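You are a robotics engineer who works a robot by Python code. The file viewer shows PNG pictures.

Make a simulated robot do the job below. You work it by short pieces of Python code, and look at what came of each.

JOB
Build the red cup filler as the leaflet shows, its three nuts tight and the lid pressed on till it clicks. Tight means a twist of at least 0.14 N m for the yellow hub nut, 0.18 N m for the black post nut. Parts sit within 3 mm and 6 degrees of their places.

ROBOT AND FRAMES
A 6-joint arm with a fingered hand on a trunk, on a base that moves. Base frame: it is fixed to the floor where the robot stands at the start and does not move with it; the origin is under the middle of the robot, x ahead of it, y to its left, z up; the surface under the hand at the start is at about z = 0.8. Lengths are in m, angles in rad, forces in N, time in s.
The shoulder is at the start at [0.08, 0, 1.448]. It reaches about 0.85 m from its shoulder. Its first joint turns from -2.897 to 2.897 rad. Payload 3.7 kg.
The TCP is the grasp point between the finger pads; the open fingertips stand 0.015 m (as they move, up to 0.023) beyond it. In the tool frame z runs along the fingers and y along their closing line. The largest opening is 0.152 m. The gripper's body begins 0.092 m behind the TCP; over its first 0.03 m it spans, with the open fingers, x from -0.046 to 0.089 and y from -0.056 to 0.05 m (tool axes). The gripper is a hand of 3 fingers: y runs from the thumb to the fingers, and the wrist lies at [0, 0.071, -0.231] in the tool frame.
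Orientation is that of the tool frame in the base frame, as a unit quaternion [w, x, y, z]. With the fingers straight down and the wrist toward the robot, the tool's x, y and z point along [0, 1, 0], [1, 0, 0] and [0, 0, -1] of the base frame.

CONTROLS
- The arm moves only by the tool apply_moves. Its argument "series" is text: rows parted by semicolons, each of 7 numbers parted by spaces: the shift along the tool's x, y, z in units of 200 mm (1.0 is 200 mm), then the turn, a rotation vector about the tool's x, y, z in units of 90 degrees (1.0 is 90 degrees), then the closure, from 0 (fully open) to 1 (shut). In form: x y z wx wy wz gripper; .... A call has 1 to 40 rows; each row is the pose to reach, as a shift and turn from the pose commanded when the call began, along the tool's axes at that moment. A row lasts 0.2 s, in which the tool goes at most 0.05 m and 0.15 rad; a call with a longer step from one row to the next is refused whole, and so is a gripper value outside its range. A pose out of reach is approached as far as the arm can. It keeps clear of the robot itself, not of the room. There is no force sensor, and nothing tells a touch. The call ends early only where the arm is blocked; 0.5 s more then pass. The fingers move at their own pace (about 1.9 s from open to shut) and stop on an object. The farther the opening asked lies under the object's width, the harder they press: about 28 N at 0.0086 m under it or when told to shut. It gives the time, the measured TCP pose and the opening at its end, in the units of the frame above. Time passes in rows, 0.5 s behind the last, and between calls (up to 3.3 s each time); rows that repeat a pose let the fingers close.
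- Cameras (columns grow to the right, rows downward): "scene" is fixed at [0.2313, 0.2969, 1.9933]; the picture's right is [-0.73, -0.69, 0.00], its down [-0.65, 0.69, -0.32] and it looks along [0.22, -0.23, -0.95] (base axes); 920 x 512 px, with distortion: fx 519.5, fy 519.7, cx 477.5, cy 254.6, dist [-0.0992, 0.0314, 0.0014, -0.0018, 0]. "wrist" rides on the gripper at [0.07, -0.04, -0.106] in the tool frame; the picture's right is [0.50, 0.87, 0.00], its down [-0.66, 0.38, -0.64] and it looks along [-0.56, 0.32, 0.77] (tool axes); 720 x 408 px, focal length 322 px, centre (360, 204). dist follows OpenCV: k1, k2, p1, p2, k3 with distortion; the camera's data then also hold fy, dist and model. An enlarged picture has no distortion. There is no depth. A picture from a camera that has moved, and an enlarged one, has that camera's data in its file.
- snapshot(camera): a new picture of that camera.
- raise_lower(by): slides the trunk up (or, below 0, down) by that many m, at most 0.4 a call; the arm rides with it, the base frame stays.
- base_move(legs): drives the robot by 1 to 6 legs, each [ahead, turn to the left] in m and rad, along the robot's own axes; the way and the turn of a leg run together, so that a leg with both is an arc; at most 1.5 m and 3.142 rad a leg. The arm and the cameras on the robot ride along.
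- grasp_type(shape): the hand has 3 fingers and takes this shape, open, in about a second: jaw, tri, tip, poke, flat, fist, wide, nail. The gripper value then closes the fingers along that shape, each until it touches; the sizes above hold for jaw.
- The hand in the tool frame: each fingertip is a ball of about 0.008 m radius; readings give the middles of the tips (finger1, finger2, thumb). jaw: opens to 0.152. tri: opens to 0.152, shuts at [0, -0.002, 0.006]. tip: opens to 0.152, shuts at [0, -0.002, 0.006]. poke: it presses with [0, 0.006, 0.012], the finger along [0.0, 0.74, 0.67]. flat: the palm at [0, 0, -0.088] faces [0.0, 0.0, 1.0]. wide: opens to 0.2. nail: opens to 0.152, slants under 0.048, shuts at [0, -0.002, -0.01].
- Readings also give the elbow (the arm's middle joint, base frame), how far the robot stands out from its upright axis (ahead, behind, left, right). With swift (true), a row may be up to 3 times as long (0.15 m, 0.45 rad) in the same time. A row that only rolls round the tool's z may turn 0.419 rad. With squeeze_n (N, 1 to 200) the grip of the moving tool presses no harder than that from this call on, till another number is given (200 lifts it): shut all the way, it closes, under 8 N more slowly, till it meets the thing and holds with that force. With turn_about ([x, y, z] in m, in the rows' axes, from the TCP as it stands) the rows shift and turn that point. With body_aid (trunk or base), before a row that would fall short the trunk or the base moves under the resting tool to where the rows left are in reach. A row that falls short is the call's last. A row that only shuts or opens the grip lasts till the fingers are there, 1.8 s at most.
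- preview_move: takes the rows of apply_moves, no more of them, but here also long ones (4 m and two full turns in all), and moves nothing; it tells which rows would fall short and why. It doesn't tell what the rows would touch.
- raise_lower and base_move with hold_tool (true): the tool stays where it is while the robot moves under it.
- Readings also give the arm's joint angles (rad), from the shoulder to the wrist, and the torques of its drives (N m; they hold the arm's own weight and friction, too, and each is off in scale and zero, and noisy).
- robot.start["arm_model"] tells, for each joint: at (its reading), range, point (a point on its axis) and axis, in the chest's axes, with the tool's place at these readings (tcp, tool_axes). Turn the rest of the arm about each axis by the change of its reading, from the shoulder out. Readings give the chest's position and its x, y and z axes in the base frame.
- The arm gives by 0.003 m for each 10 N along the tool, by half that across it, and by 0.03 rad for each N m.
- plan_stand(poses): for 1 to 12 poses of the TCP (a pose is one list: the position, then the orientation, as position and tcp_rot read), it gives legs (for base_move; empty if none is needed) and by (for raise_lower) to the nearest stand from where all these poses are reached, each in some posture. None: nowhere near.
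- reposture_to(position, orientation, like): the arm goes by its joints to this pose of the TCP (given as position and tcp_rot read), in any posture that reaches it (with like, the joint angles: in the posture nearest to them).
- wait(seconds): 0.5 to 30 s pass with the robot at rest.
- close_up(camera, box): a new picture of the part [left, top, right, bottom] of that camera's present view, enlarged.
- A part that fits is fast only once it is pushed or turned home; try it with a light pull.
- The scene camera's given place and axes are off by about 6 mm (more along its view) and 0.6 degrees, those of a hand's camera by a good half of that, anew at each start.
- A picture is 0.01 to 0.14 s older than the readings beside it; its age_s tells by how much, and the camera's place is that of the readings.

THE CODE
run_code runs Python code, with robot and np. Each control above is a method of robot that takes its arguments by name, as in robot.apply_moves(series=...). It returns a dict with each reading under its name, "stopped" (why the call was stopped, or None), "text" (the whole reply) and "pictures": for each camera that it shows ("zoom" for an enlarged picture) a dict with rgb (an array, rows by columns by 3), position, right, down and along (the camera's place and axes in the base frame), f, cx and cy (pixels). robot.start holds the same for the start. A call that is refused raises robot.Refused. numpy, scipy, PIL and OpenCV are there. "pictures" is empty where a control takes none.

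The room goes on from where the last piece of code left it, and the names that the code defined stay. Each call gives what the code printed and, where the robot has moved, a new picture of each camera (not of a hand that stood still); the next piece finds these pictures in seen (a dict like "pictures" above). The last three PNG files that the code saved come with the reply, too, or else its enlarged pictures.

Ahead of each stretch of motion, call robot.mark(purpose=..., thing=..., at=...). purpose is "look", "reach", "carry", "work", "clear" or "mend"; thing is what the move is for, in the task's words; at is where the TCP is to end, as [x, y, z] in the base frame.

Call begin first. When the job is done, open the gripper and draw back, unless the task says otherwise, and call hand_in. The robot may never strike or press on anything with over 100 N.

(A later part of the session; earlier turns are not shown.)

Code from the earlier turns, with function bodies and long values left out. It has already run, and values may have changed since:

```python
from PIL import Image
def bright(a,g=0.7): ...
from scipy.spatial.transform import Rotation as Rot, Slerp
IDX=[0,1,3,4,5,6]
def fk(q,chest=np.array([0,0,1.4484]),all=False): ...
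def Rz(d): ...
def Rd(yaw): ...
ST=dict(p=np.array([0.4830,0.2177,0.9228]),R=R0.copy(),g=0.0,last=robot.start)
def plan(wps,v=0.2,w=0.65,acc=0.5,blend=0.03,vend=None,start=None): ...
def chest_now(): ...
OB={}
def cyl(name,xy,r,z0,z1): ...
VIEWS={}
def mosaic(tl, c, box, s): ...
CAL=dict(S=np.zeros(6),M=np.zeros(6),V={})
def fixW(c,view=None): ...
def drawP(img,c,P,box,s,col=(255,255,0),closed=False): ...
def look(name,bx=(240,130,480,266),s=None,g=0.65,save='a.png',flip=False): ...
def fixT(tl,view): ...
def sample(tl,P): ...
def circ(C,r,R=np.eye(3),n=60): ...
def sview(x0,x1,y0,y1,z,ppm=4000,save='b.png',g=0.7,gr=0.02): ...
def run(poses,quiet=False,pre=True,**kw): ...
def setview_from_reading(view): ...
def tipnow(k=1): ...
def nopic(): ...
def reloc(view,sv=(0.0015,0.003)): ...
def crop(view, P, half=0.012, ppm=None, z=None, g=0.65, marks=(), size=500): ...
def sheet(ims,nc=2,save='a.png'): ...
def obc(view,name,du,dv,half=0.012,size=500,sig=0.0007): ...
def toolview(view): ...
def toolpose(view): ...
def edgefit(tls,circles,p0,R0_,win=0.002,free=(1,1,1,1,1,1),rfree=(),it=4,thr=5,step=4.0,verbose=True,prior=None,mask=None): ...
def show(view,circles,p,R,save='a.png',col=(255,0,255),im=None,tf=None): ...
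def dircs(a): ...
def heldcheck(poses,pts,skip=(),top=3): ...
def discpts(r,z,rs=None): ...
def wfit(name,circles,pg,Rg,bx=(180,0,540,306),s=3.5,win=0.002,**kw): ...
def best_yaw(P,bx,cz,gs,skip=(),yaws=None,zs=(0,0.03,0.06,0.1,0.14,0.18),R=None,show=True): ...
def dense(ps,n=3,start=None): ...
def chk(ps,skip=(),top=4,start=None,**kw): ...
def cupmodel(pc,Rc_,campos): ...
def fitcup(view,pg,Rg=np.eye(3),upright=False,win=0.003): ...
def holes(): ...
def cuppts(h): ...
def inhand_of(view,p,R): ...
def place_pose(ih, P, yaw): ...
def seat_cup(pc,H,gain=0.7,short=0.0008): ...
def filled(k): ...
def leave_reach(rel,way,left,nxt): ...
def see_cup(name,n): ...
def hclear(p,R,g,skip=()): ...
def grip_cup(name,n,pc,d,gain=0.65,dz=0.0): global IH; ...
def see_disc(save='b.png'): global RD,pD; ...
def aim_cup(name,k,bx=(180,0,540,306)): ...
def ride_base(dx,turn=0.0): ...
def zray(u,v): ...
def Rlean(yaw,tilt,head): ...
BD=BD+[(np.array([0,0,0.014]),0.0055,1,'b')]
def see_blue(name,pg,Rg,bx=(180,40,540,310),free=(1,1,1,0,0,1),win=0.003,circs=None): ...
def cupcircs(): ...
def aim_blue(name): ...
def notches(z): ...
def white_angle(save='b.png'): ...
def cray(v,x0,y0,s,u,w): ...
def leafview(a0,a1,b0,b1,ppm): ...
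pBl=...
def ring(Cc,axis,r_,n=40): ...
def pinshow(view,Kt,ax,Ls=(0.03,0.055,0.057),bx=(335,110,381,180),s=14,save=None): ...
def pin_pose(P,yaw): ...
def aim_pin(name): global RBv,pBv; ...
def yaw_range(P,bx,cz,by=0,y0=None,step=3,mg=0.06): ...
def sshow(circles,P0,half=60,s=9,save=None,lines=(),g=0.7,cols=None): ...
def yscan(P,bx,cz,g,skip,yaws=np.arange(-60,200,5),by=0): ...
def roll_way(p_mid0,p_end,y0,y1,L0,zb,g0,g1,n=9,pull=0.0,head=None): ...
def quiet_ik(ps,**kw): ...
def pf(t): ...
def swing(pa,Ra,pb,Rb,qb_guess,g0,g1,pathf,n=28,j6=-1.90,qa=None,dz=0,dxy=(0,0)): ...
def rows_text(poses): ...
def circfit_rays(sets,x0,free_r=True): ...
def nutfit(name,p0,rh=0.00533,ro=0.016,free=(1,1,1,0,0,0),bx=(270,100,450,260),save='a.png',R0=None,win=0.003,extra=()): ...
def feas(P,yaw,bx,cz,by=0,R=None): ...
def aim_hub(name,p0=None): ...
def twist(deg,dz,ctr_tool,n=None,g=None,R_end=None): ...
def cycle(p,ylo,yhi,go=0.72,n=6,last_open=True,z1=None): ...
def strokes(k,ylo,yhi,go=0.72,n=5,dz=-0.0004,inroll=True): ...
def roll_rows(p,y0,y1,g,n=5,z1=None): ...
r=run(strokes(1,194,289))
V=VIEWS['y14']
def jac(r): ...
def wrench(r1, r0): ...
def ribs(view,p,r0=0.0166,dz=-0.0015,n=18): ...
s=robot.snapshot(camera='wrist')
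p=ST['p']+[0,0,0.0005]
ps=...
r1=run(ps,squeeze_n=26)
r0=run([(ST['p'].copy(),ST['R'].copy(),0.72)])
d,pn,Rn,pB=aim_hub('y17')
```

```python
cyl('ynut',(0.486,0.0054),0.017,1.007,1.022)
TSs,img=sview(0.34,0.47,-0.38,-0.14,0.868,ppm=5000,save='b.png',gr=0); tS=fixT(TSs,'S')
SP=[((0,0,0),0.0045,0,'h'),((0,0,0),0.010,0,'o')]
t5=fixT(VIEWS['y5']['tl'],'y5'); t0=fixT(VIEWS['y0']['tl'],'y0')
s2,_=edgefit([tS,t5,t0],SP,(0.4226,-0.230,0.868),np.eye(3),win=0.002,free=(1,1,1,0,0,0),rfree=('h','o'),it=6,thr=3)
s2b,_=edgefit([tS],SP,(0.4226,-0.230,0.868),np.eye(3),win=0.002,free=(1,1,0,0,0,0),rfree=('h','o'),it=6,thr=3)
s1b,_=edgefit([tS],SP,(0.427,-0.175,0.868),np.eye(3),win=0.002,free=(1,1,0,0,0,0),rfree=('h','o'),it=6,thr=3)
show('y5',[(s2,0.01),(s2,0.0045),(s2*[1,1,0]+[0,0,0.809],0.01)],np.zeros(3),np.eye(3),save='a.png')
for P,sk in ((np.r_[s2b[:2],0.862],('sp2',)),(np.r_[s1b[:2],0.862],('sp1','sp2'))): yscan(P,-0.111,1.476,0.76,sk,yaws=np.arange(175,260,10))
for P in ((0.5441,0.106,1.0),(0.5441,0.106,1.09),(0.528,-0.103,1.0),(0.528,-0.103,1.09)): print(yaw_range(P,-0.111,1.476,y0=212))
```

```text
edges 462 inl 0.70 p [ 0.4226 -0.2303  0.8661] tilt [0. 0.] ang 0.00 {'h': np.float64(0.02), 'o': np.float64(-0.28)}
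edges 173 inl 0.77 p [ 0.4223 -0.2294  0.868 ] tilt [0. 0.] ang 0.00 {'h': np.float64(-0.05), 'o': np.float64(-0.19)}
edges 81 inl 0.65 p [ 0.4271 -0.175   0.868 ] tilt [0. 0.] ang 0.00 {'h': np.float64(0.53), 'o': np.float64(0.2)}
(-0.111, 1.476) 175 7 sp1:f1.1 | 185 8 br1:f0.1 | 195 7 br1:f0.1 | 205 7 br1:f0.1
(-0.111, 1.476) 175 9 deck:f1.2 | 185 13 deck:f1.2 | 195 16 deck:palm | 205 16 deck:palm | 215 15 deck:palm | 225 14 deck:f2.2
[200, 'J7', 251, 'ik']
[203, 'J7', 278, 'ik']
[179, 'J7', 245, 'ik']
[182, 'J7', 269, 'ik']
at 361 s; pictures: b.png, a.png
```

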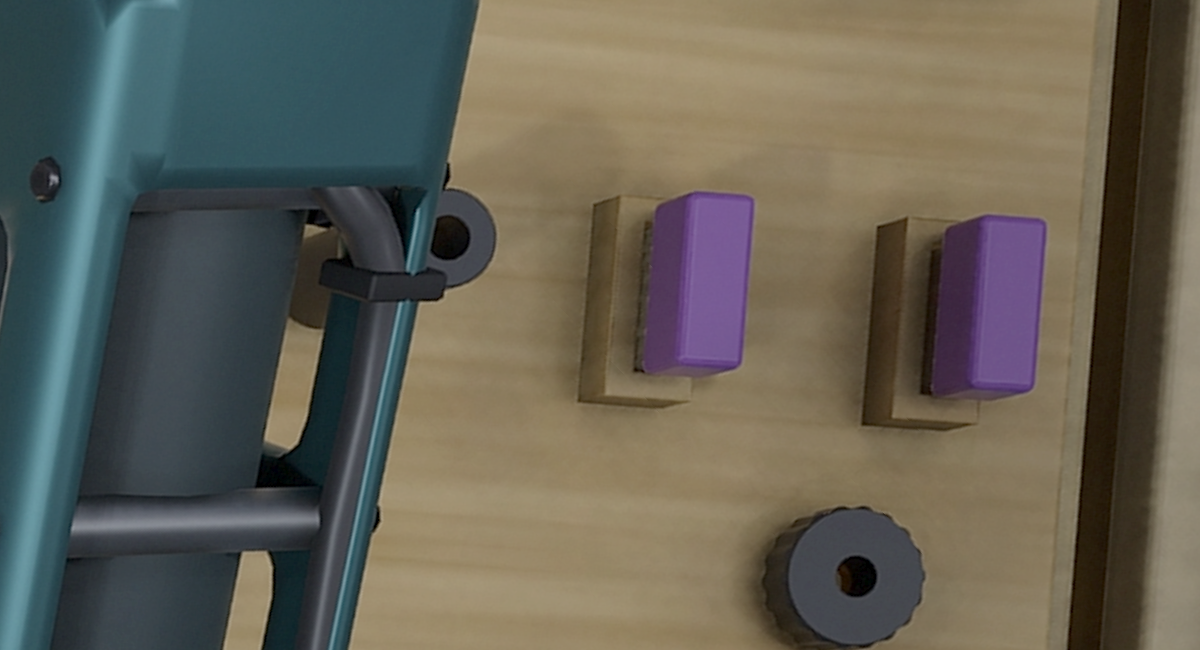

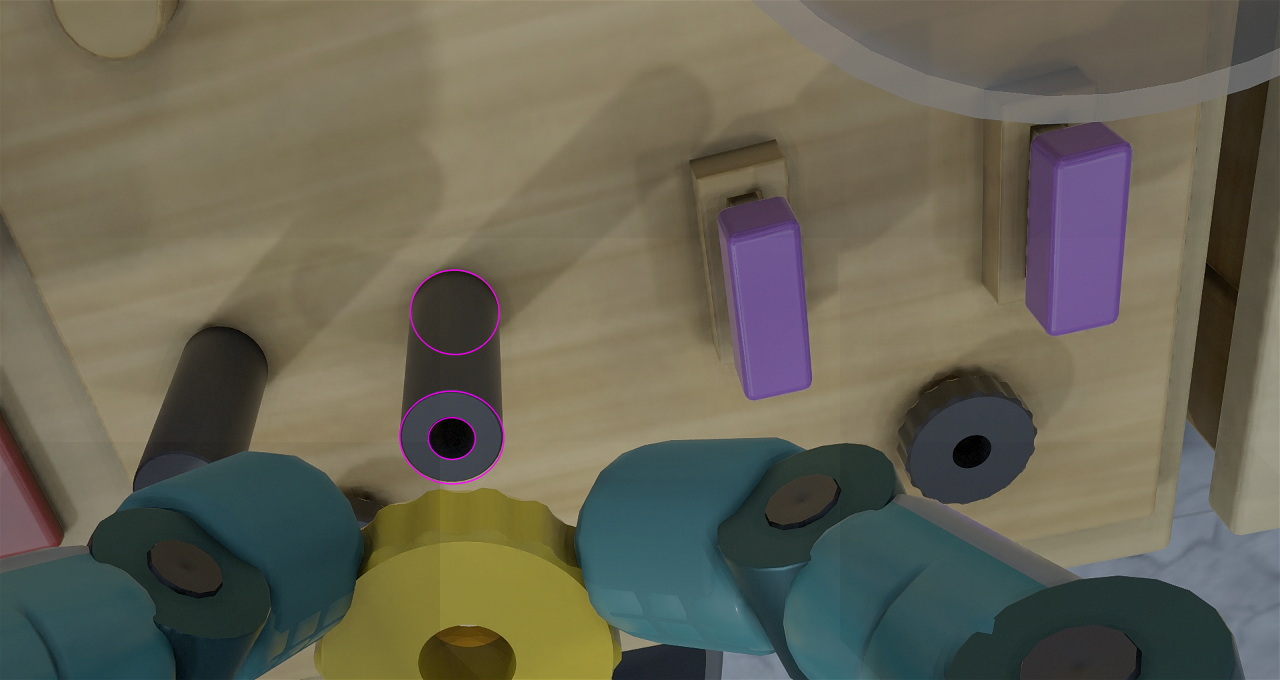

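```python
S2=np.array([0.4226,-0.2303,0.867])
cyl('sp2',S2[:2],0.010,0.809,0.867); cyl('sp1',(0.427,-0.175),0.010,0.809,0.867)
ps=plan([(ST['p']+[0,0,0.04],None,0.72,0.1),(np.array([0.445,-0.15,1.06]),Rd(195),0.73),(np.r_[S2[:2],0.985],Rd(190),0.73),(np.r_[S2[:2],0.89],None,None),(np.r_[S2[:2],0.862],None,None,0.06)],v=0.2,blend=0.035)
chk(ps,skip=(),top=7)
robot.mark(purpose='reach',thing='black spacer',at=[0.4226,-0.2303,0.862])
r=run(ps)
def spfit(name,p0,free=(1,1,1,0,0,0),bx=(280,90,440,260),save='a.png',win=0.002,R0=None):
    look(name,bx,s=6,save=None,g=0.5); CAL['V'][name]=np.zeros(6); tl=fixT(VIEWS[name]['tl'],name); pt,Rt_=toolpose(name)
    if len(p0)==1: p0=pt+Rt_@p0[0]
    p,R=edgefit([tl],[((0,0,0),0.0045,0,'h'),((0,0,0),0.0097,0,'o')],p0,np.eye(3) if R0 is None else R0,win=win,free=free,it=6,thr=3)
    show(name,[((0,0,0),0.0045),((0,0,0),0.0097),((0,0,-0.058),0.010)],p,R,save=save)
    print('top - tcp',((p-pt)*1000).round(2),'in tool',(Rt_.T@(p-pt)*1000).round(2),'tool lean',np.degrees(-Rt_[:2,2]).round(2))
    return p,R,pt,Rt_
sp,Rs,pt,Rt_=spfit('s0',S2,win=0.003)
```

```text
rows 48 ik err 0.0000 margin 0.25 end q [ 0.57  0.59  0.65  0.65 -0.79  2.05] max dq 0.05
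clear: ynut 3mm(f0.0,row 0), br1 6mm(f0.1,row 47), sp2 9mm(f0.0,row 44), bhub 12mm(f0.0,row 0), postC 15mm(f0.0,row 0), sp1 20mm(f1.0,row 47), wdisc 20mm(f0.0,row 0)
t 364.8 pos [ 0.4269 -0.2302  0.8625] err mm [4.3 0.1 0.5] rot err deg [-0.03  0.32 -0.18] w 0.0417 stopped None
s0 mount [ 0.0683 -0.04   -0.1045]
edges 180 inl 0.66 p [ 0.4227 -0.2284  0.867 ] tilt [0. 0.] ang 0.00 {}
top - tcp [-3.35 -0.7   5.1 ] in tool [ 0.1   3.45 -5.08] tool lean [ 0.32 -0.16]
at 365 s; pictures: scene, wrist, a.png
```

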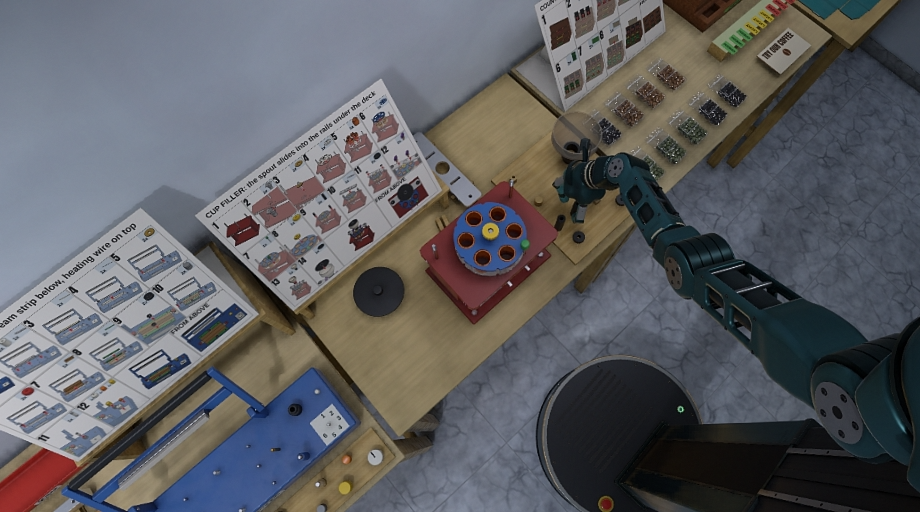

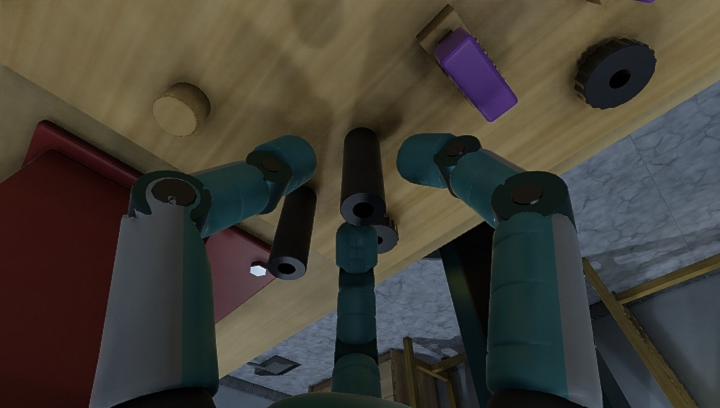

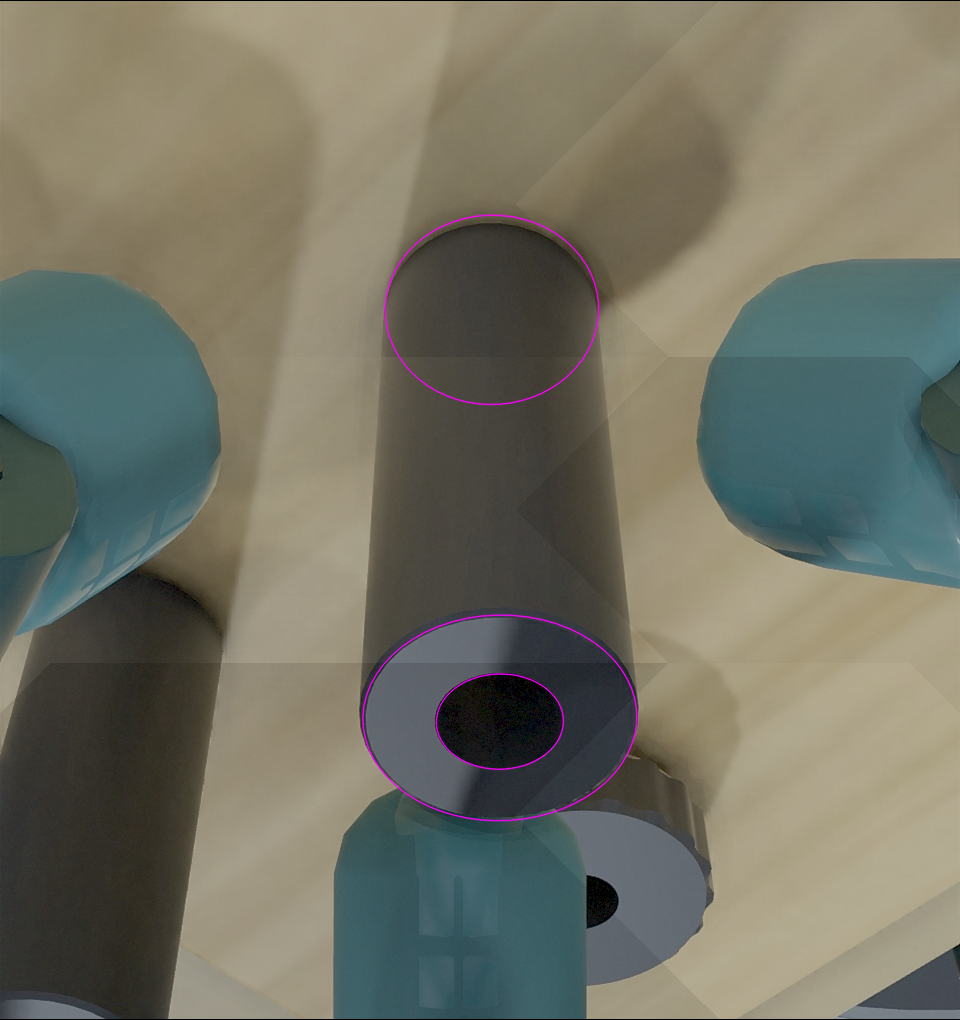

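```python
d=sp-pt; p1=ST['p']+np.r_[d[:2]*0.75,0]
r=run([(p1,ST['R'],0.73),(p1,ST['R'],0.76),(p1,ST['R'],1.0)],squeeze_n=12)
print(r['fingertips'])
def sp_inhand(name,L=0.057,save='a.png'):
    look(name,(290,100,430,250),s=7,save=None,g=0.5); CAL['V'][name]=np.zeros(6); tl=fixT(VIEWS[name]['tl'],name); pt,Rt_=toolpose(name)
    cam=tl[0]['position']; a0=np.degrees(np.arctan2(cam[1]-pt[1],cam[0]-pt[0]))
    C=[((0,0,0),0.0044,0,'h'),((0,0,0),0.0095,0,'o',a0+np.arange(-100,101,3.0)),((0,0,-L),0.010,0,'b',a0+np.arange(-45,46,1.5))]
    p0=pt+Rt_@SPH[0]; R0=Rt_@SPH[1] if SPH[1] is not None else np.eye(3)
    R0=Rot.from_rotvec(np.cross([0,0,1],R0[:,2])).as_matrix()
    p,R=edgefit([tl],C,p0,R0,win=0.0015,free=(1,1,1,1,1,0),it=6,thr=3)
    show(name,[c[:2] for c in C],p,R,save=save)
    print('top in tool',(Rt_.T@(p-pt)*1000).round(2),'axis in tool deg',np.degrees((Rt_.T@R[:,2])[:2]).round(2))
    return p,R
SPH=[np.array([0.0003,0.0003,-0.005]),None]
sp,Rs=sp_inhand('s1')
```

```text
t 366.8 pos [ 0.4218 -0.2313  0.8594] err mm [ 1.7 -0.5 -2.6] rot err deg [-0.03  0.32 -0.18] w 0.0168 stopped None
[[0.0131, 0.0072, 0.006], [-0.0134, 0.008, 0.0047], [0.0, -0.0156, 0.0053]]
s1 mount [ 0.0698 -0.0413 -0.1065]
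edges 217 inl 0.88 p [ 0.4235 -0.2309  0.8682] tilt [ 0.28 -0.6 ] ang 0.00 {}
top in tool [ 0.82 -0.88 -7.39] axis in tool deg [0.49 0.2 ]
at 367 s; pictures: scene, wrist, a.png
```

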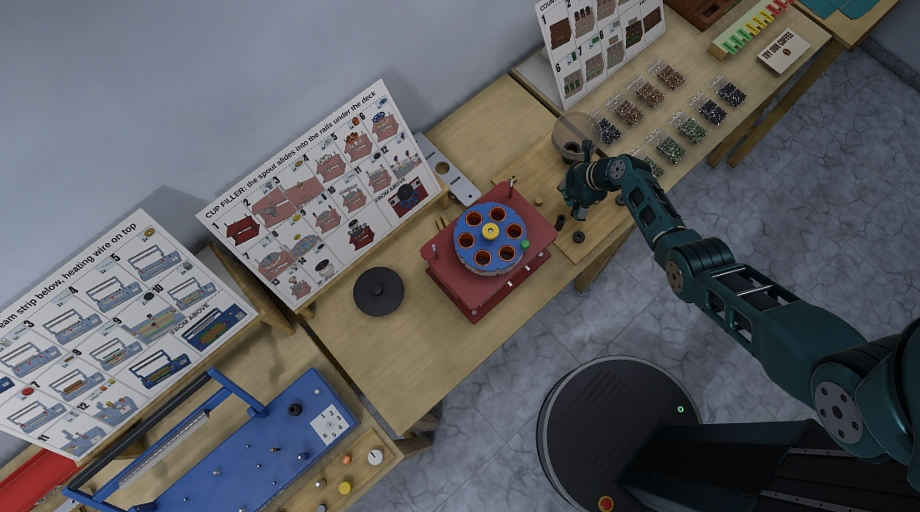

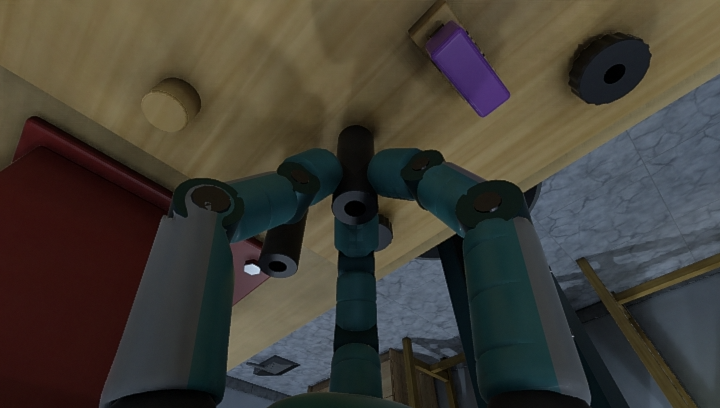

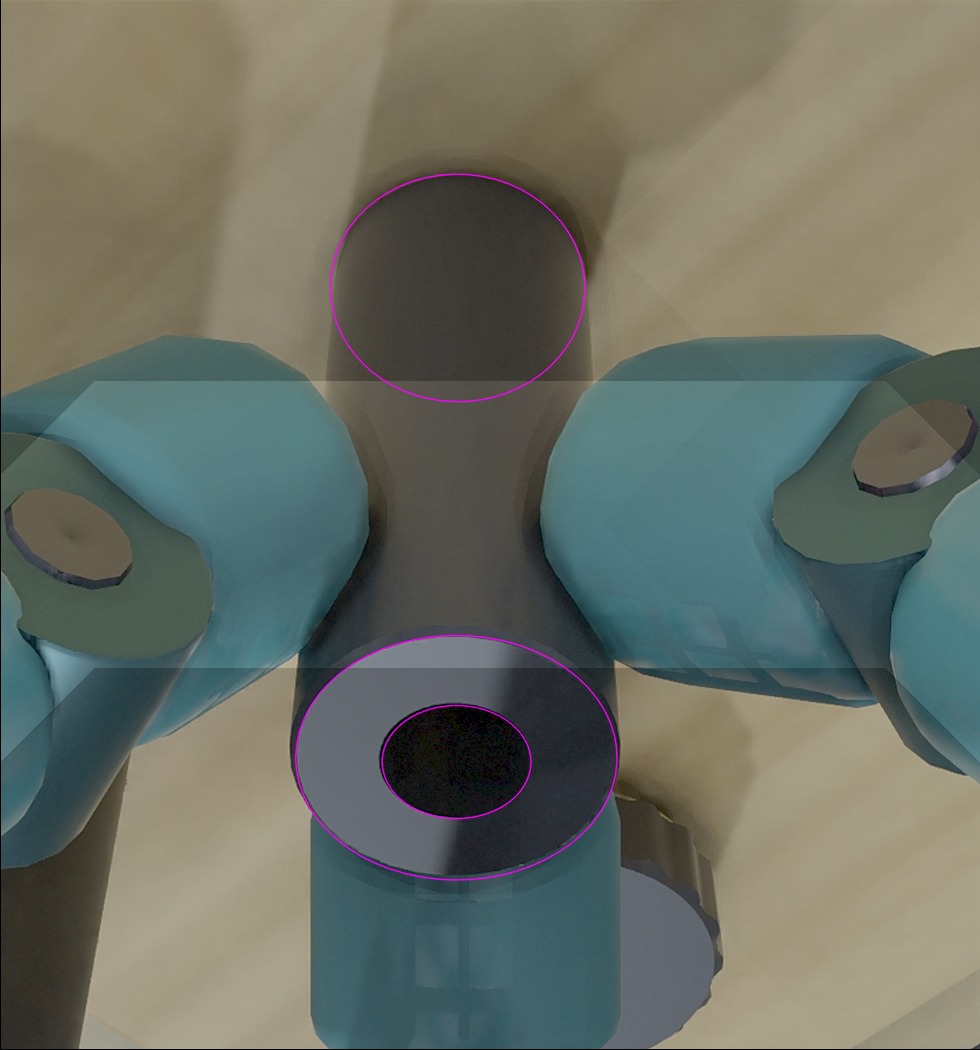

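```python
for vw in ('s0','s1'):
    tl=fixT(VIEWS[vw]['tl'],vw); pt,Rt_=toolpose(vw); cam=tl[0]['position']; a0=np.degrees(np.arctan2(cam[1]-pt[1],cam[0]-pt[0]))
    for ro in (0.0094,0.0095):
        p,_=edgefit([tl],[((0,0,0),0.0045,0,'h'),((0,0,0),ro,0,'o',a0+np.arange(-100,101,3.0))],sp if vw=='s1' else np.array([0.4227,-0.2284,0.867]),np.eye(3),win=0.001,free=(1,1,1,0,0,0),rfree=('h',),it=6,thr=3)
        pb,_=edgefit([tl],[((0,0,0),0.010,0,'b',a0+np.arange(-70,71,1.5))],p-[0,0,0.0565],np.eye(3),win=0.001,free=(0,0,1,0,0,0),it=6,thr=3)
        print(vw,ro,'L',(p-pb)[2])
V=VIEWS['s0']; Image.fromarray(bright(mosaic(V['tl'],V['c'],(330,180,395,235),15),0.45)).save('a.png')
```

```text
edges 157 inl 0.88 p [ 0.4232 -0.229   0.8679] tilt [0. 0.] ang 0.00 {'h': np.float64(0.0)}
edges 94 inl 0.94 p [ 0.4232 -0.229   0.8121] tilt [0. 0.] ang 0.00 {}
s0 0.0094 L 0.05577323495598552
edges 157 inl 0.89 p [ 0.4225 -0.2283  0.8668] tilt [0. 0.] ang 0.00 {'h': np.float64(0.05)}
edges 94 inl 0.94 p [ 0.4225 -0.2283  0.8102] tilt [0. 0.] ang 0.00 {}
s0 0.0095 L 0.05661866770471102
edges 157 inl 0.86 p [ 0.4235 -0.2308  0.8681] tilt [0. 0.] ang 0.00 {'h': np.float64(-0.01)}
edges 94 inl 0.81 p [ 0.4235 -0.2308  0.8125] tilt [0. 0.] ang 0.00 {}
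s1 0.0094 L 0.05567479680727361
edges 157 inl 0.87 p [ 0.4229 -0.2301  0.8671] tilt [0. 0.] ang 0.00 {'h': np.float64(0.04)}
edges 94 inl 0.87 p [ 0.4229 -0.2301  0.8105] tilt [0. 0.] ang 0.00 {}
s1 0.0095 L 0.05653049669257215
at 367 s; pictures: a.png
```

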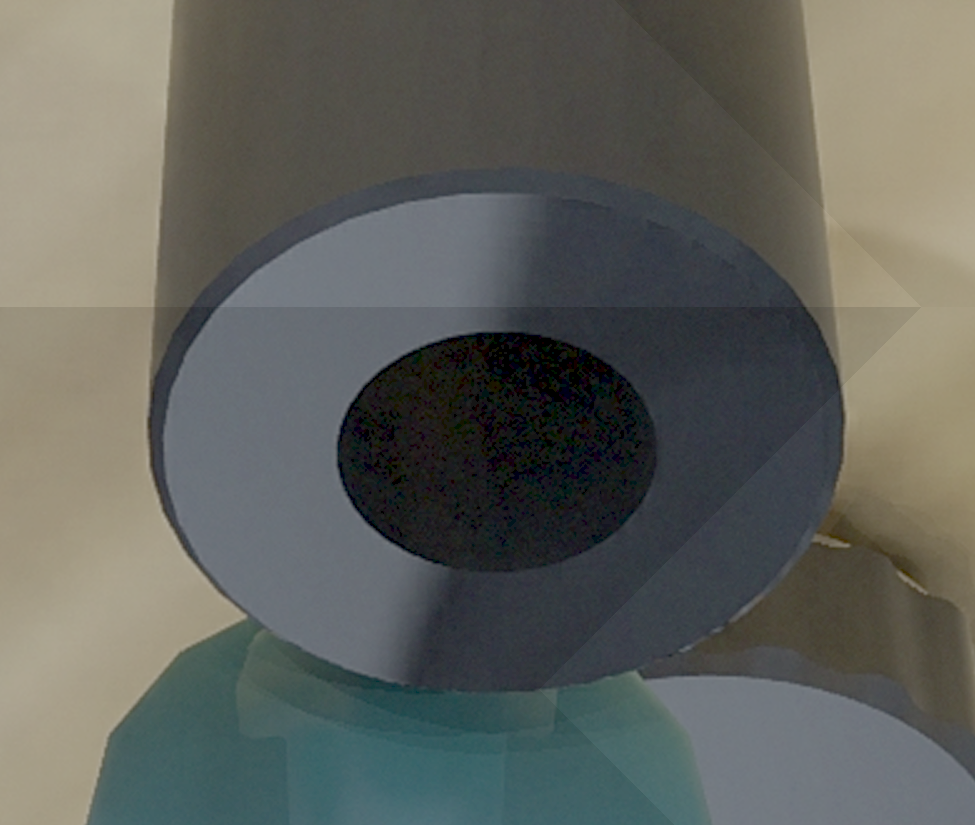

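```python
def sp_inhand(name,save='a.png',bx=(290,100,430,250),s=7):
    look(name,bx,s=s,save=None,g=0.5); CAL['V'][name]=np.zeros(6); tl=fixT(VIEWS[name]['tl'],name); pt,Rt_=toolpose(name)
    cam=tl[0]['position']; a0=np.degrees(np.arctan2(cam[1]-pt[1],cam[0]-pt[0]))
    C=[((0,0,0),0.00455,0,'h'),((0,0,0),0.0095,0,'o',a0+np.arange(-100,101,3.0)),((0,0,-0.05655),0.010,0,'b',a0+np.arange(-70,71,1.5))]
    p0=pt+Rt_@SPH[0]; R0=Rt_@SPH[1] if SPH[1] is not None else np.eye(3)
    R0=Rot.from_rotvec(np.cross([0,0,1],R0[:,2])).as_matrix()
    p,R=edgefit([tl],C,p0,R0,win=0.001,free=(1,1,1,1,1,0),it=6,thr=3)
    im=show(name,[c[:2] for c in C],p,R,save=save); SPH[:]=inhand_of(name,p,R)
    print('top in tool',(Rt_.T@(p-pt)*1000).round(2),'axis in tool deg',np.degrees((Rt_.T@R[:,2])[:2]).round(2))
    return p,R,im
SPH=[np.array([0.0003,-0.0004,-0.0064]),None]
sp,Rs,_=sp_inhand('s1',save=None)
PL=np.array([0.5441,0.106,1.0248]); PR=np.array([0.528,-0.103,1.0248])
p1,R1=place_pose(SPH,PL+[0,0,0.057+0.006],215)
ps=plan([(ST['p']+[0,0,0.05],None,None,0.12),(np.array([0.43,-0.21,1.06]),Rd(192),None),(np.array([0.47,-0.08,1.108]),Rd(200),None),(p1+[0,0,0.016],R1,None),(p1,R1,None,0.05)],v=0.2,blend=0.04)
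OB.pop('sp2')
chk([(p,R,0.85) for p,R,g in ps],top=5,start=(ST['p'],ST['R'],0.85))
heldcheck(ps,np.array([[0.01*np.cos(a),0.01*np.sin(a),z] for a in np.arange(0,6.28,0.5) for z in (0.051,0.03)]))
```

```text
s1 mount [ 0.0698 -0.0413 -0.1065]
edges 250 inl 0.86 p [ 0.4229 -0.2301  0.867 ] tilt [-0.13 -0.04] ang 0.00 {}
top in tool [-0.08 -0.45 -6.16] axis in tool deg [-0.14  0.52]
rows 54 ik err 0.0000 margin 0.30 end q [-0.12  0.78  1.13  0.31 -1.29  2.67] max dq 0.06
clear: br1 14mm(f0.1,row 0), sp1 23mm(f1.1,row 0), hopper 35mm(cam,row 0), bn1 41mm(f1.0,row 0), postL 46mm(f2.0,row 53)
held: postL 7mm(row 17), tray 9mm(row 0), table 19mm(row 0)
at 367 s; pictures: 2548_zoom.png, 2549_zoom.png, 2550_zoom.png
```

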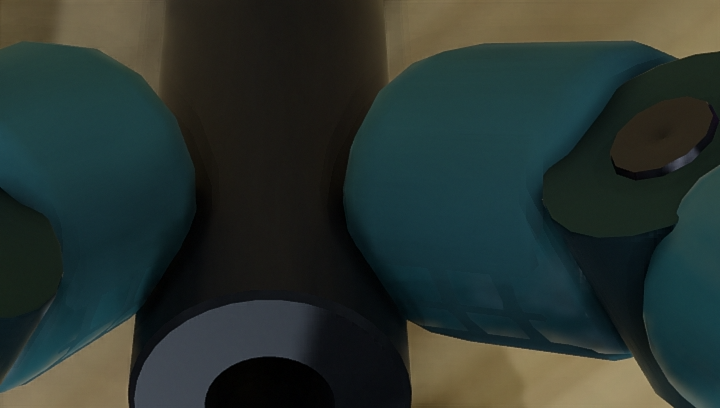

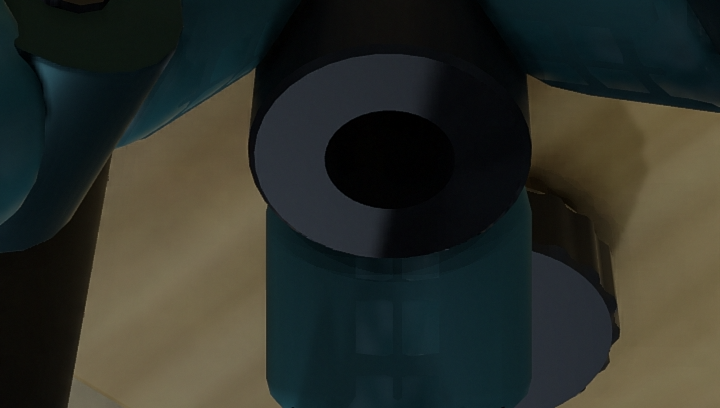

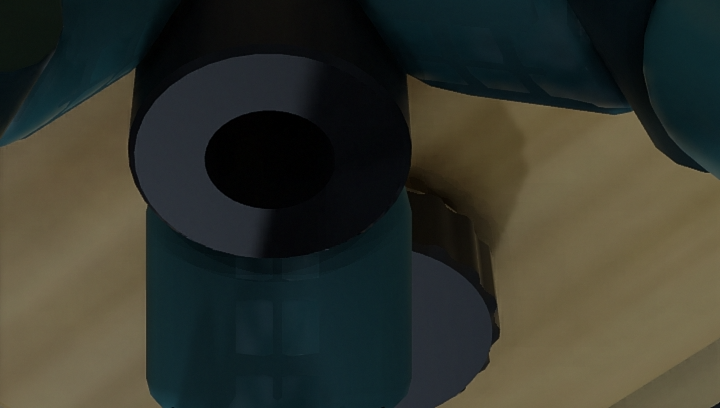

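```python
robot.mark(purpose='carry',thing='black spacer',at=[0.544,0.106,1.0])
r=run(ps)
sp,Rs,im=sp_inhand('s2',bx=(240,10,600,250),s=3.9)
```

```text
t 370.9 pos [0.5442 0.1071 1.0775] err mm [ 0.5  1.4 -4.1] rot err deg [-0.06  0.53 -0.03] w 0.0167 stopped None
s2 mount [ 0.0709 -0.0398 -0.1038]
edges 251 inl 0.94 p [0.5443 0.1081 1.0824] tilt [1.21 1.3 ] ang -0.02 {}
top in tool [-0.8  -0.84 -6.19] axis in tool deg [-0.96 -0.9 ]
at 371 s; pictures: scene, wrist, a.png
```

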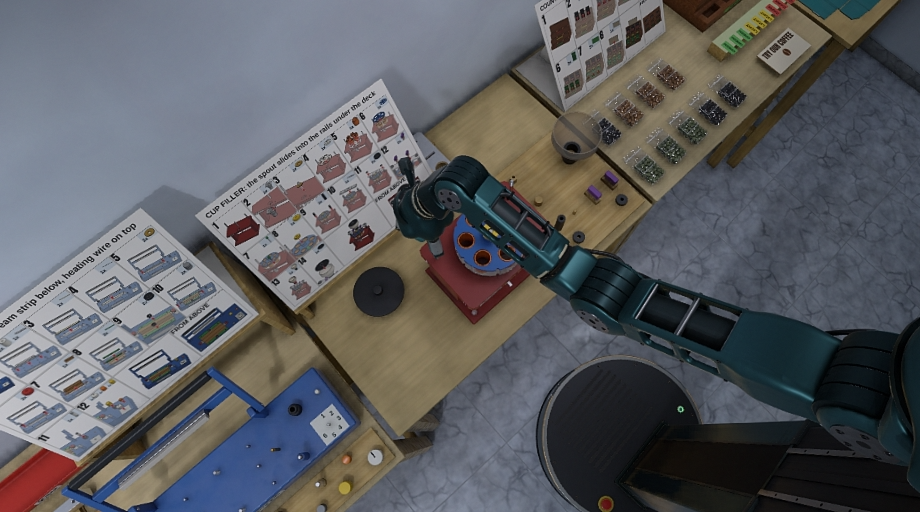

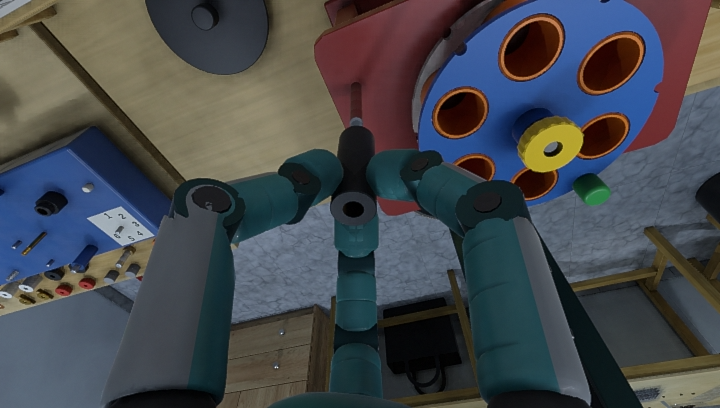

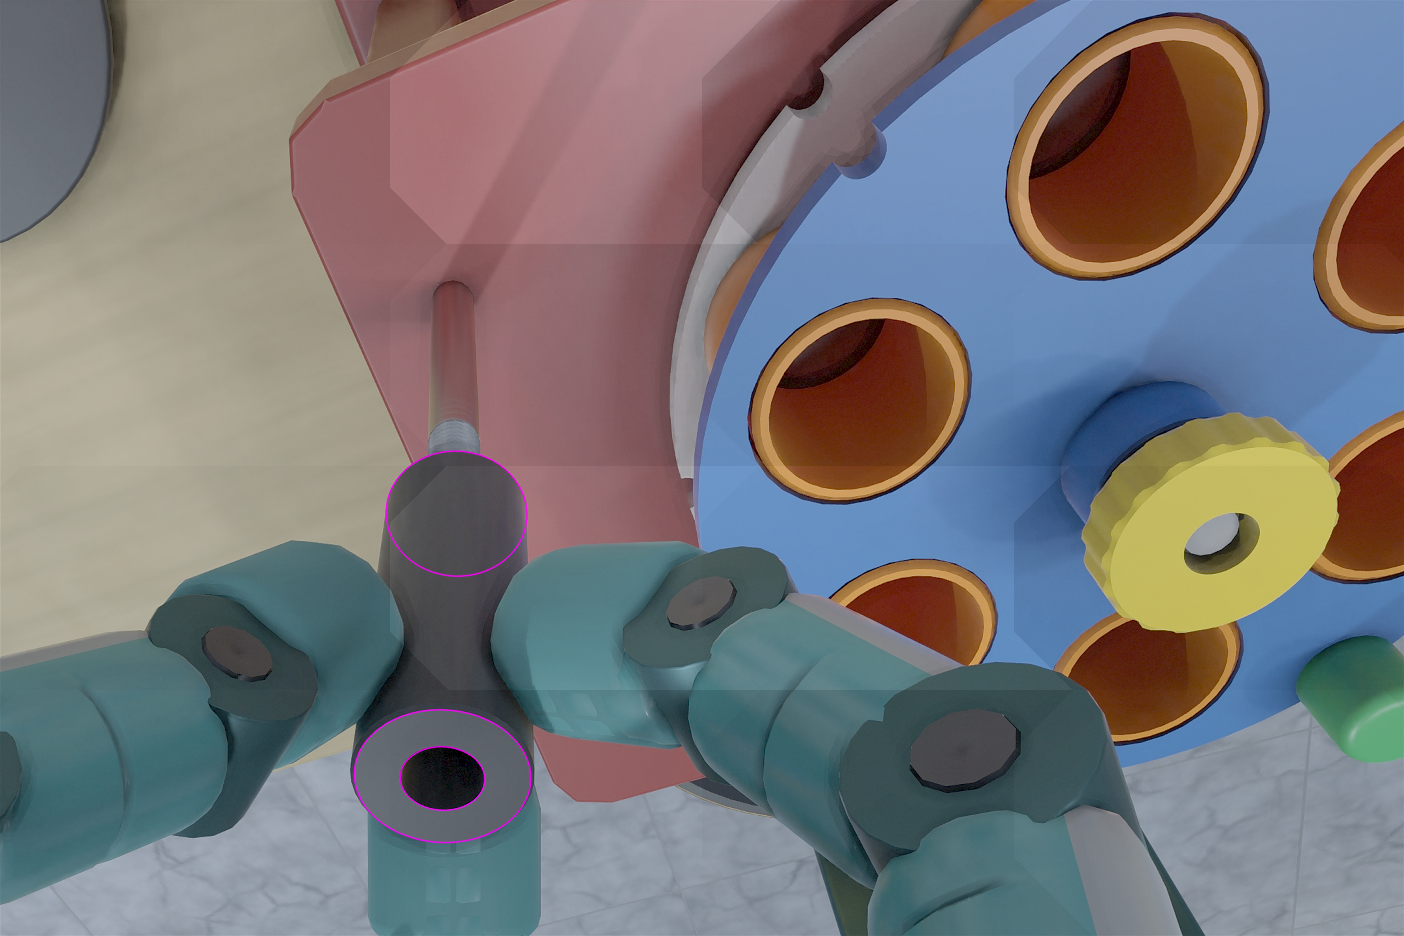

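```python
def aim_post(name,P,low,bx=(325,70,390,170)):
    # low: centre of the held part's lower face in this view
    V=VIEWS[name]; tl=fixT(V['tl'],name); c=fixW(V['c'],name)
    pB,RB=edgefit([tl],[(c_,r_,0,g_) for c_,r_,_,g_ in BD[:7]],pBl,Rz(-5),win=0.003,free=(1,1,1,1,1,1),it=6)
    D=RB@Rz(-5).T; top=pB+D@(P-pBl); base=pB+D@(np.r_[P[:2],0.9496]-pBl)
    cam=tl[0]['position']; a0=np.degrees(np.arctan2(cam[1]-P[1],cam[0]-P[0]))
    b2,_=edgefit([tl],[((0,0,0),0.004,0,'b',a0+np.arange(-85,86,3.0))],base,np.eye(3),win=0.001,free=(1,1,0,0,0,0),it=5,thr=2)
    im=bright(mosaic(V['tl'],V['c'],bx,10),0.6)
    drawP(im,c,circ(b2,0.004),bx,10,(0,255,0)); drawP(im,c,circ(base,0.004),bx,10,(255,255,0)); drawP(im,c,circ(top,0.003),bx,10,(255,255,0)); drawP(im,c,circ(top-[0,0,0.02],0.004),bx,10,(255,255,0)); drawP(im,c,circ(low,0.00455),bx,10,(0,255,255))
    Image.fromarray(im).save('b.png')
    print('low - post top (disc)',((low-top)*1000).round(2),' base fit - model',((b2-base)*1000).round(2),'view tilt',np.degrees(D[:2,2]).round(2))
    return low-top,b2-base,D
d,db,D=aim_post('s2',PL,sp-0.057*Rs[:,2])
```

```text
edges 426 inl 0.97 p [0.486  0.0064 0.9908] tilt [-0.03 -0.15] ang -5.03 {}
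edges 57 inl 0.96 p [0.544  0.1069 0.9481] tilt [0. 0.] ang 0.00 {}
low - post top (disc) [-1.23 -0.32  2.11]  base fit - model [-0.45 -0.51  0.  ] view tilt [-0.03 -0.15]
at 371 s; pictures: b.png
```

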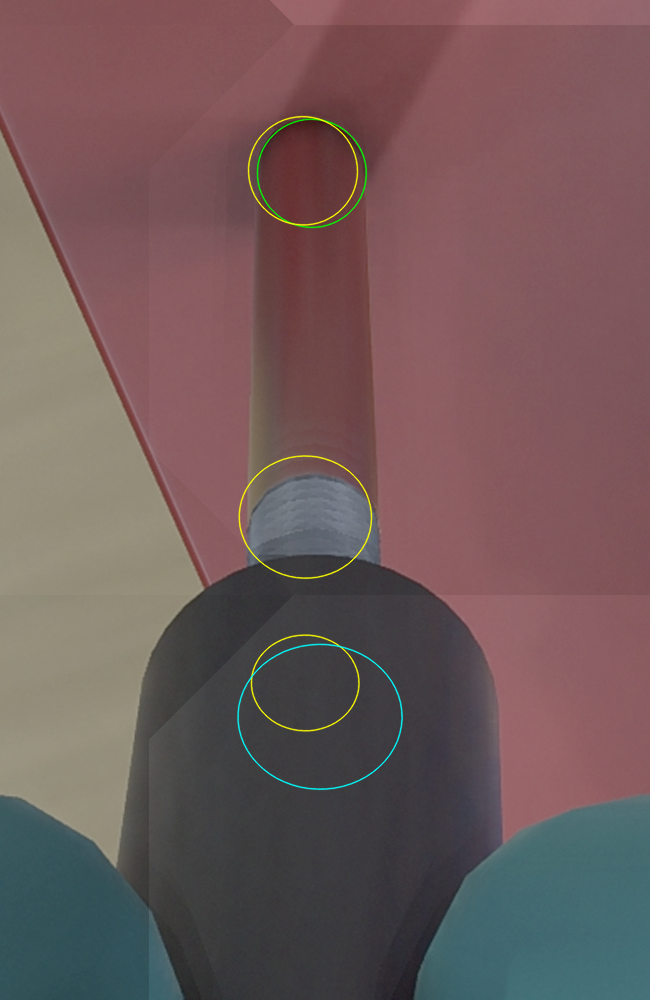

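```python
PL=PL+[-0.00045,-0.0005,0]
low=sp-0.057*Rs[:,2]; e=d-db
# commanded frame: where the lower end is, by the tool pose seen
pt,Rt_=toolpose('s2'); lowc=ST['p']+(low-pt)
Dfix=Rot.from_rotvec(np.cross(Rs[:,2],D[:,2])).as_matrix()
p1=lowc+np.r_[-0.7*e[:2],0]+Dfix@(ST['p']-lowc); R1=Dfix@ST['R']
print(r['joint torques'],(p1-ST['p'])*1000)
r=run(plan([(p1,R1,None),(p1+[0,0,-0.009],None,None)],v=0.015,blend=0.0005)); print(r['joint torques'])
sp,Rs,im=sp_inhand('s3',bx=(240,10,600,250),s=3.9)
d,db,D=aim_post('s3',PL,sp-0.057*Rs[:,2])
```

```text
[-1.14, 20.52, 1.03, 3.53, -0.05, 0.6, 0.14] [-0.5521 -1.4186 -0.0059]
t 372.2 pos [0.5443 0.1044 1.0707] err mm [ 1.1  0.2 -1.9] rot err deg [-0.2   0.57 -0.02] w 0.0167 stopped None
[-1.11, 20.19, 1.22, 3.32, -0.02, 0.62, 0.15]
s3 mount [ 0.0683 -0.0405 -0.1056]
edges 251 inl 0.94 p [0.5433 0.107  1.0772] tilt [-0.37 -1.17] ang -0.00 {}
top in tool [-0.56 -0.44 -6.12] axis in tool deg [0.   0.16]
edges 397 inl 0.97 p [0.4858 0.0078 0.993 ] tilt [0.05 0.03] ang -4.97 {}
edges 57 inl 0.98 p [0.5437 0.1081 0.9499] tilt [0. 0.] ang 0.00 {}
low - post top (disc) [-0.1 -0.  -4.9]  base fit - model [0.03 0.   0.  ] view tilt [0.05 0.03]
at 372 s; pictures: scene, wrist, a.png, b.png
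```

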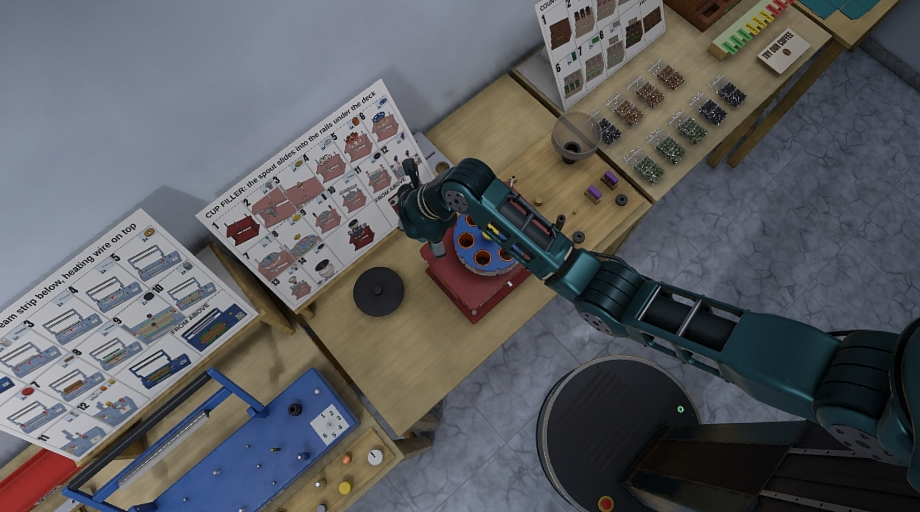

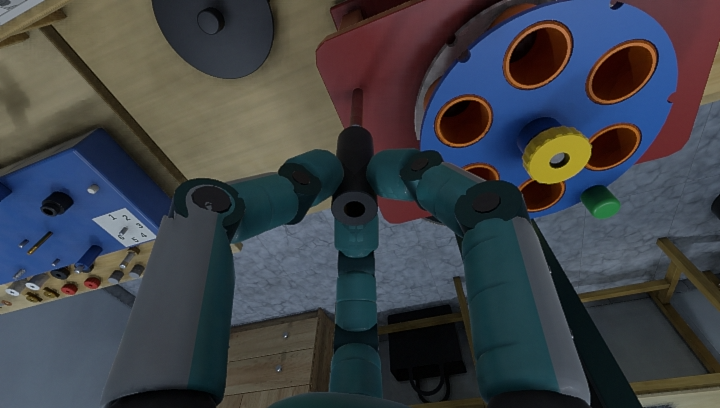

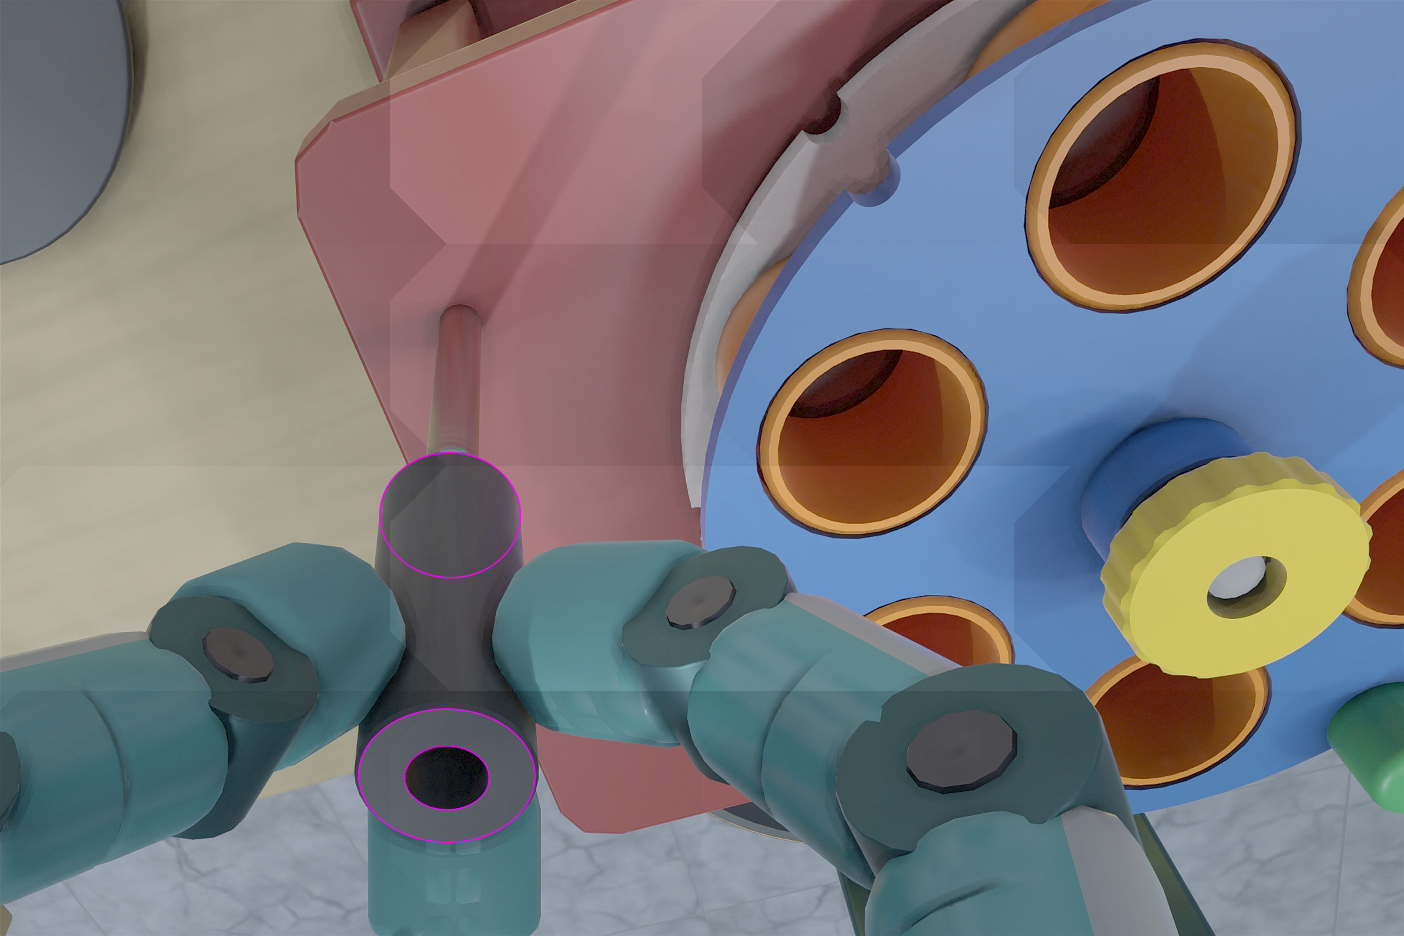

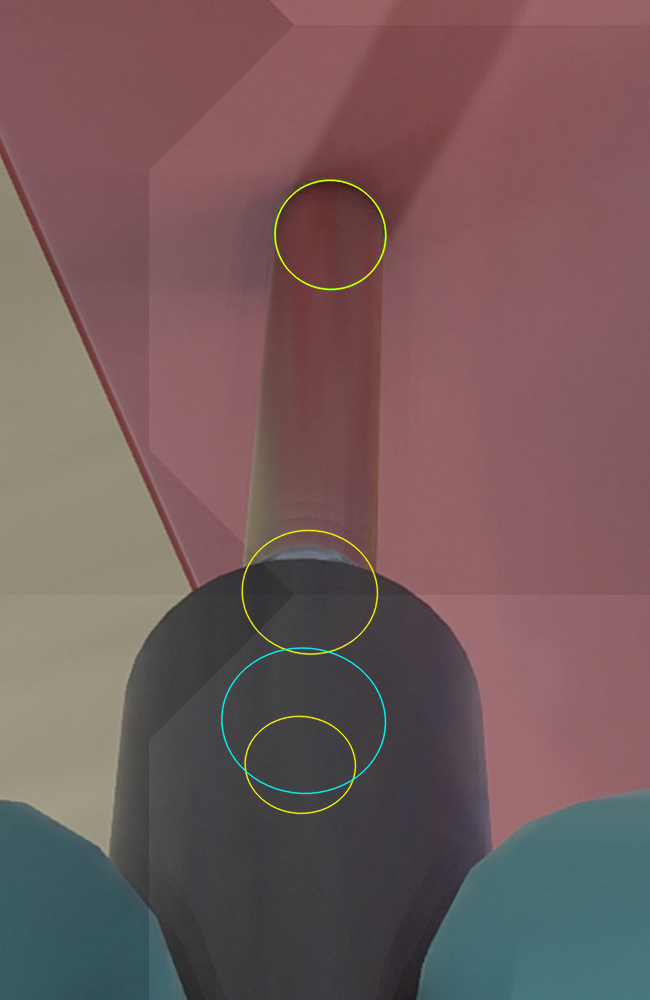

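```python
R1=Rd(215)
R1=Rot.from_rotvec(np.cross(Rs[:,2],D[:,2])).as_matrix()@ST['R']
p1=ST['p']+[0.0003,0.0009,-0.012]
ps=plan([(p1,R1,None,0.04),(p1+[0,0,-0.045],None,None,0.07),(p1+[0,0,-0.058],None,None,0.03)],v=0.07,blend=0.003)
chk([(p,R,0.8) for p,R,g in ps],skip=('postL',),top=3,start=(ST['p'],ST['R'],0.8))
r=run(ps); print(r['joint torques'])
sp,Rs,im=sp_inhand('s4',bx=(240,10,600,250),s=3.9)
d,db,D=aim_post('s4',PL,sp-0.057*Rs[:,2])
```

```text
rows 24 ik err 0.0000 margin 0.35 end q [-0.12  0.74  0.9   0.36 -1.03  2.57] max dq 0.02
clear: wdisc 14mm(f0.0,row 23), deck 40mm(f1.0,row 23), wallL 53mm(f1.0,row 23)
t 374.3 pos [0.5457 0.1045 1.0001] err mm [ 2.2 -0.6 -2.5] rot err deg [-0.12  0.48 -0.03] w 0.0169 stopped None
[-1.04, 20.15, 1.04, 3.62, -0.09, 0.43, 0.13]
s4 mount [ 0.0681 -0.0391 -0.1054]
edges 250 inl 0.82 p [0.5436 0.1071 1.006 ] tilt [ 0.37 -0.01] ang -0.00 {}
top in tool [-0.79 -0.55 -5.88] axis in tool deg [ 0.15 -0.38]
edges 159 inl 0.74 p [0.4867 0.0068 0.9914] tilt [-1.47  0.47] ang -4.19 {}
edges 51 inl 0.53 p [0.5448 0.1076 0.949 ] tilt [0. 0.] ang 0.00 {}
low - post top (disc) [  0.99  -1.15 -75.23]  base fit - model [0.57 0.05 0.  ] view tilt [-1.47  0.47]
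at 374 s; pictures: scene, wrist, a.png, b.png
```

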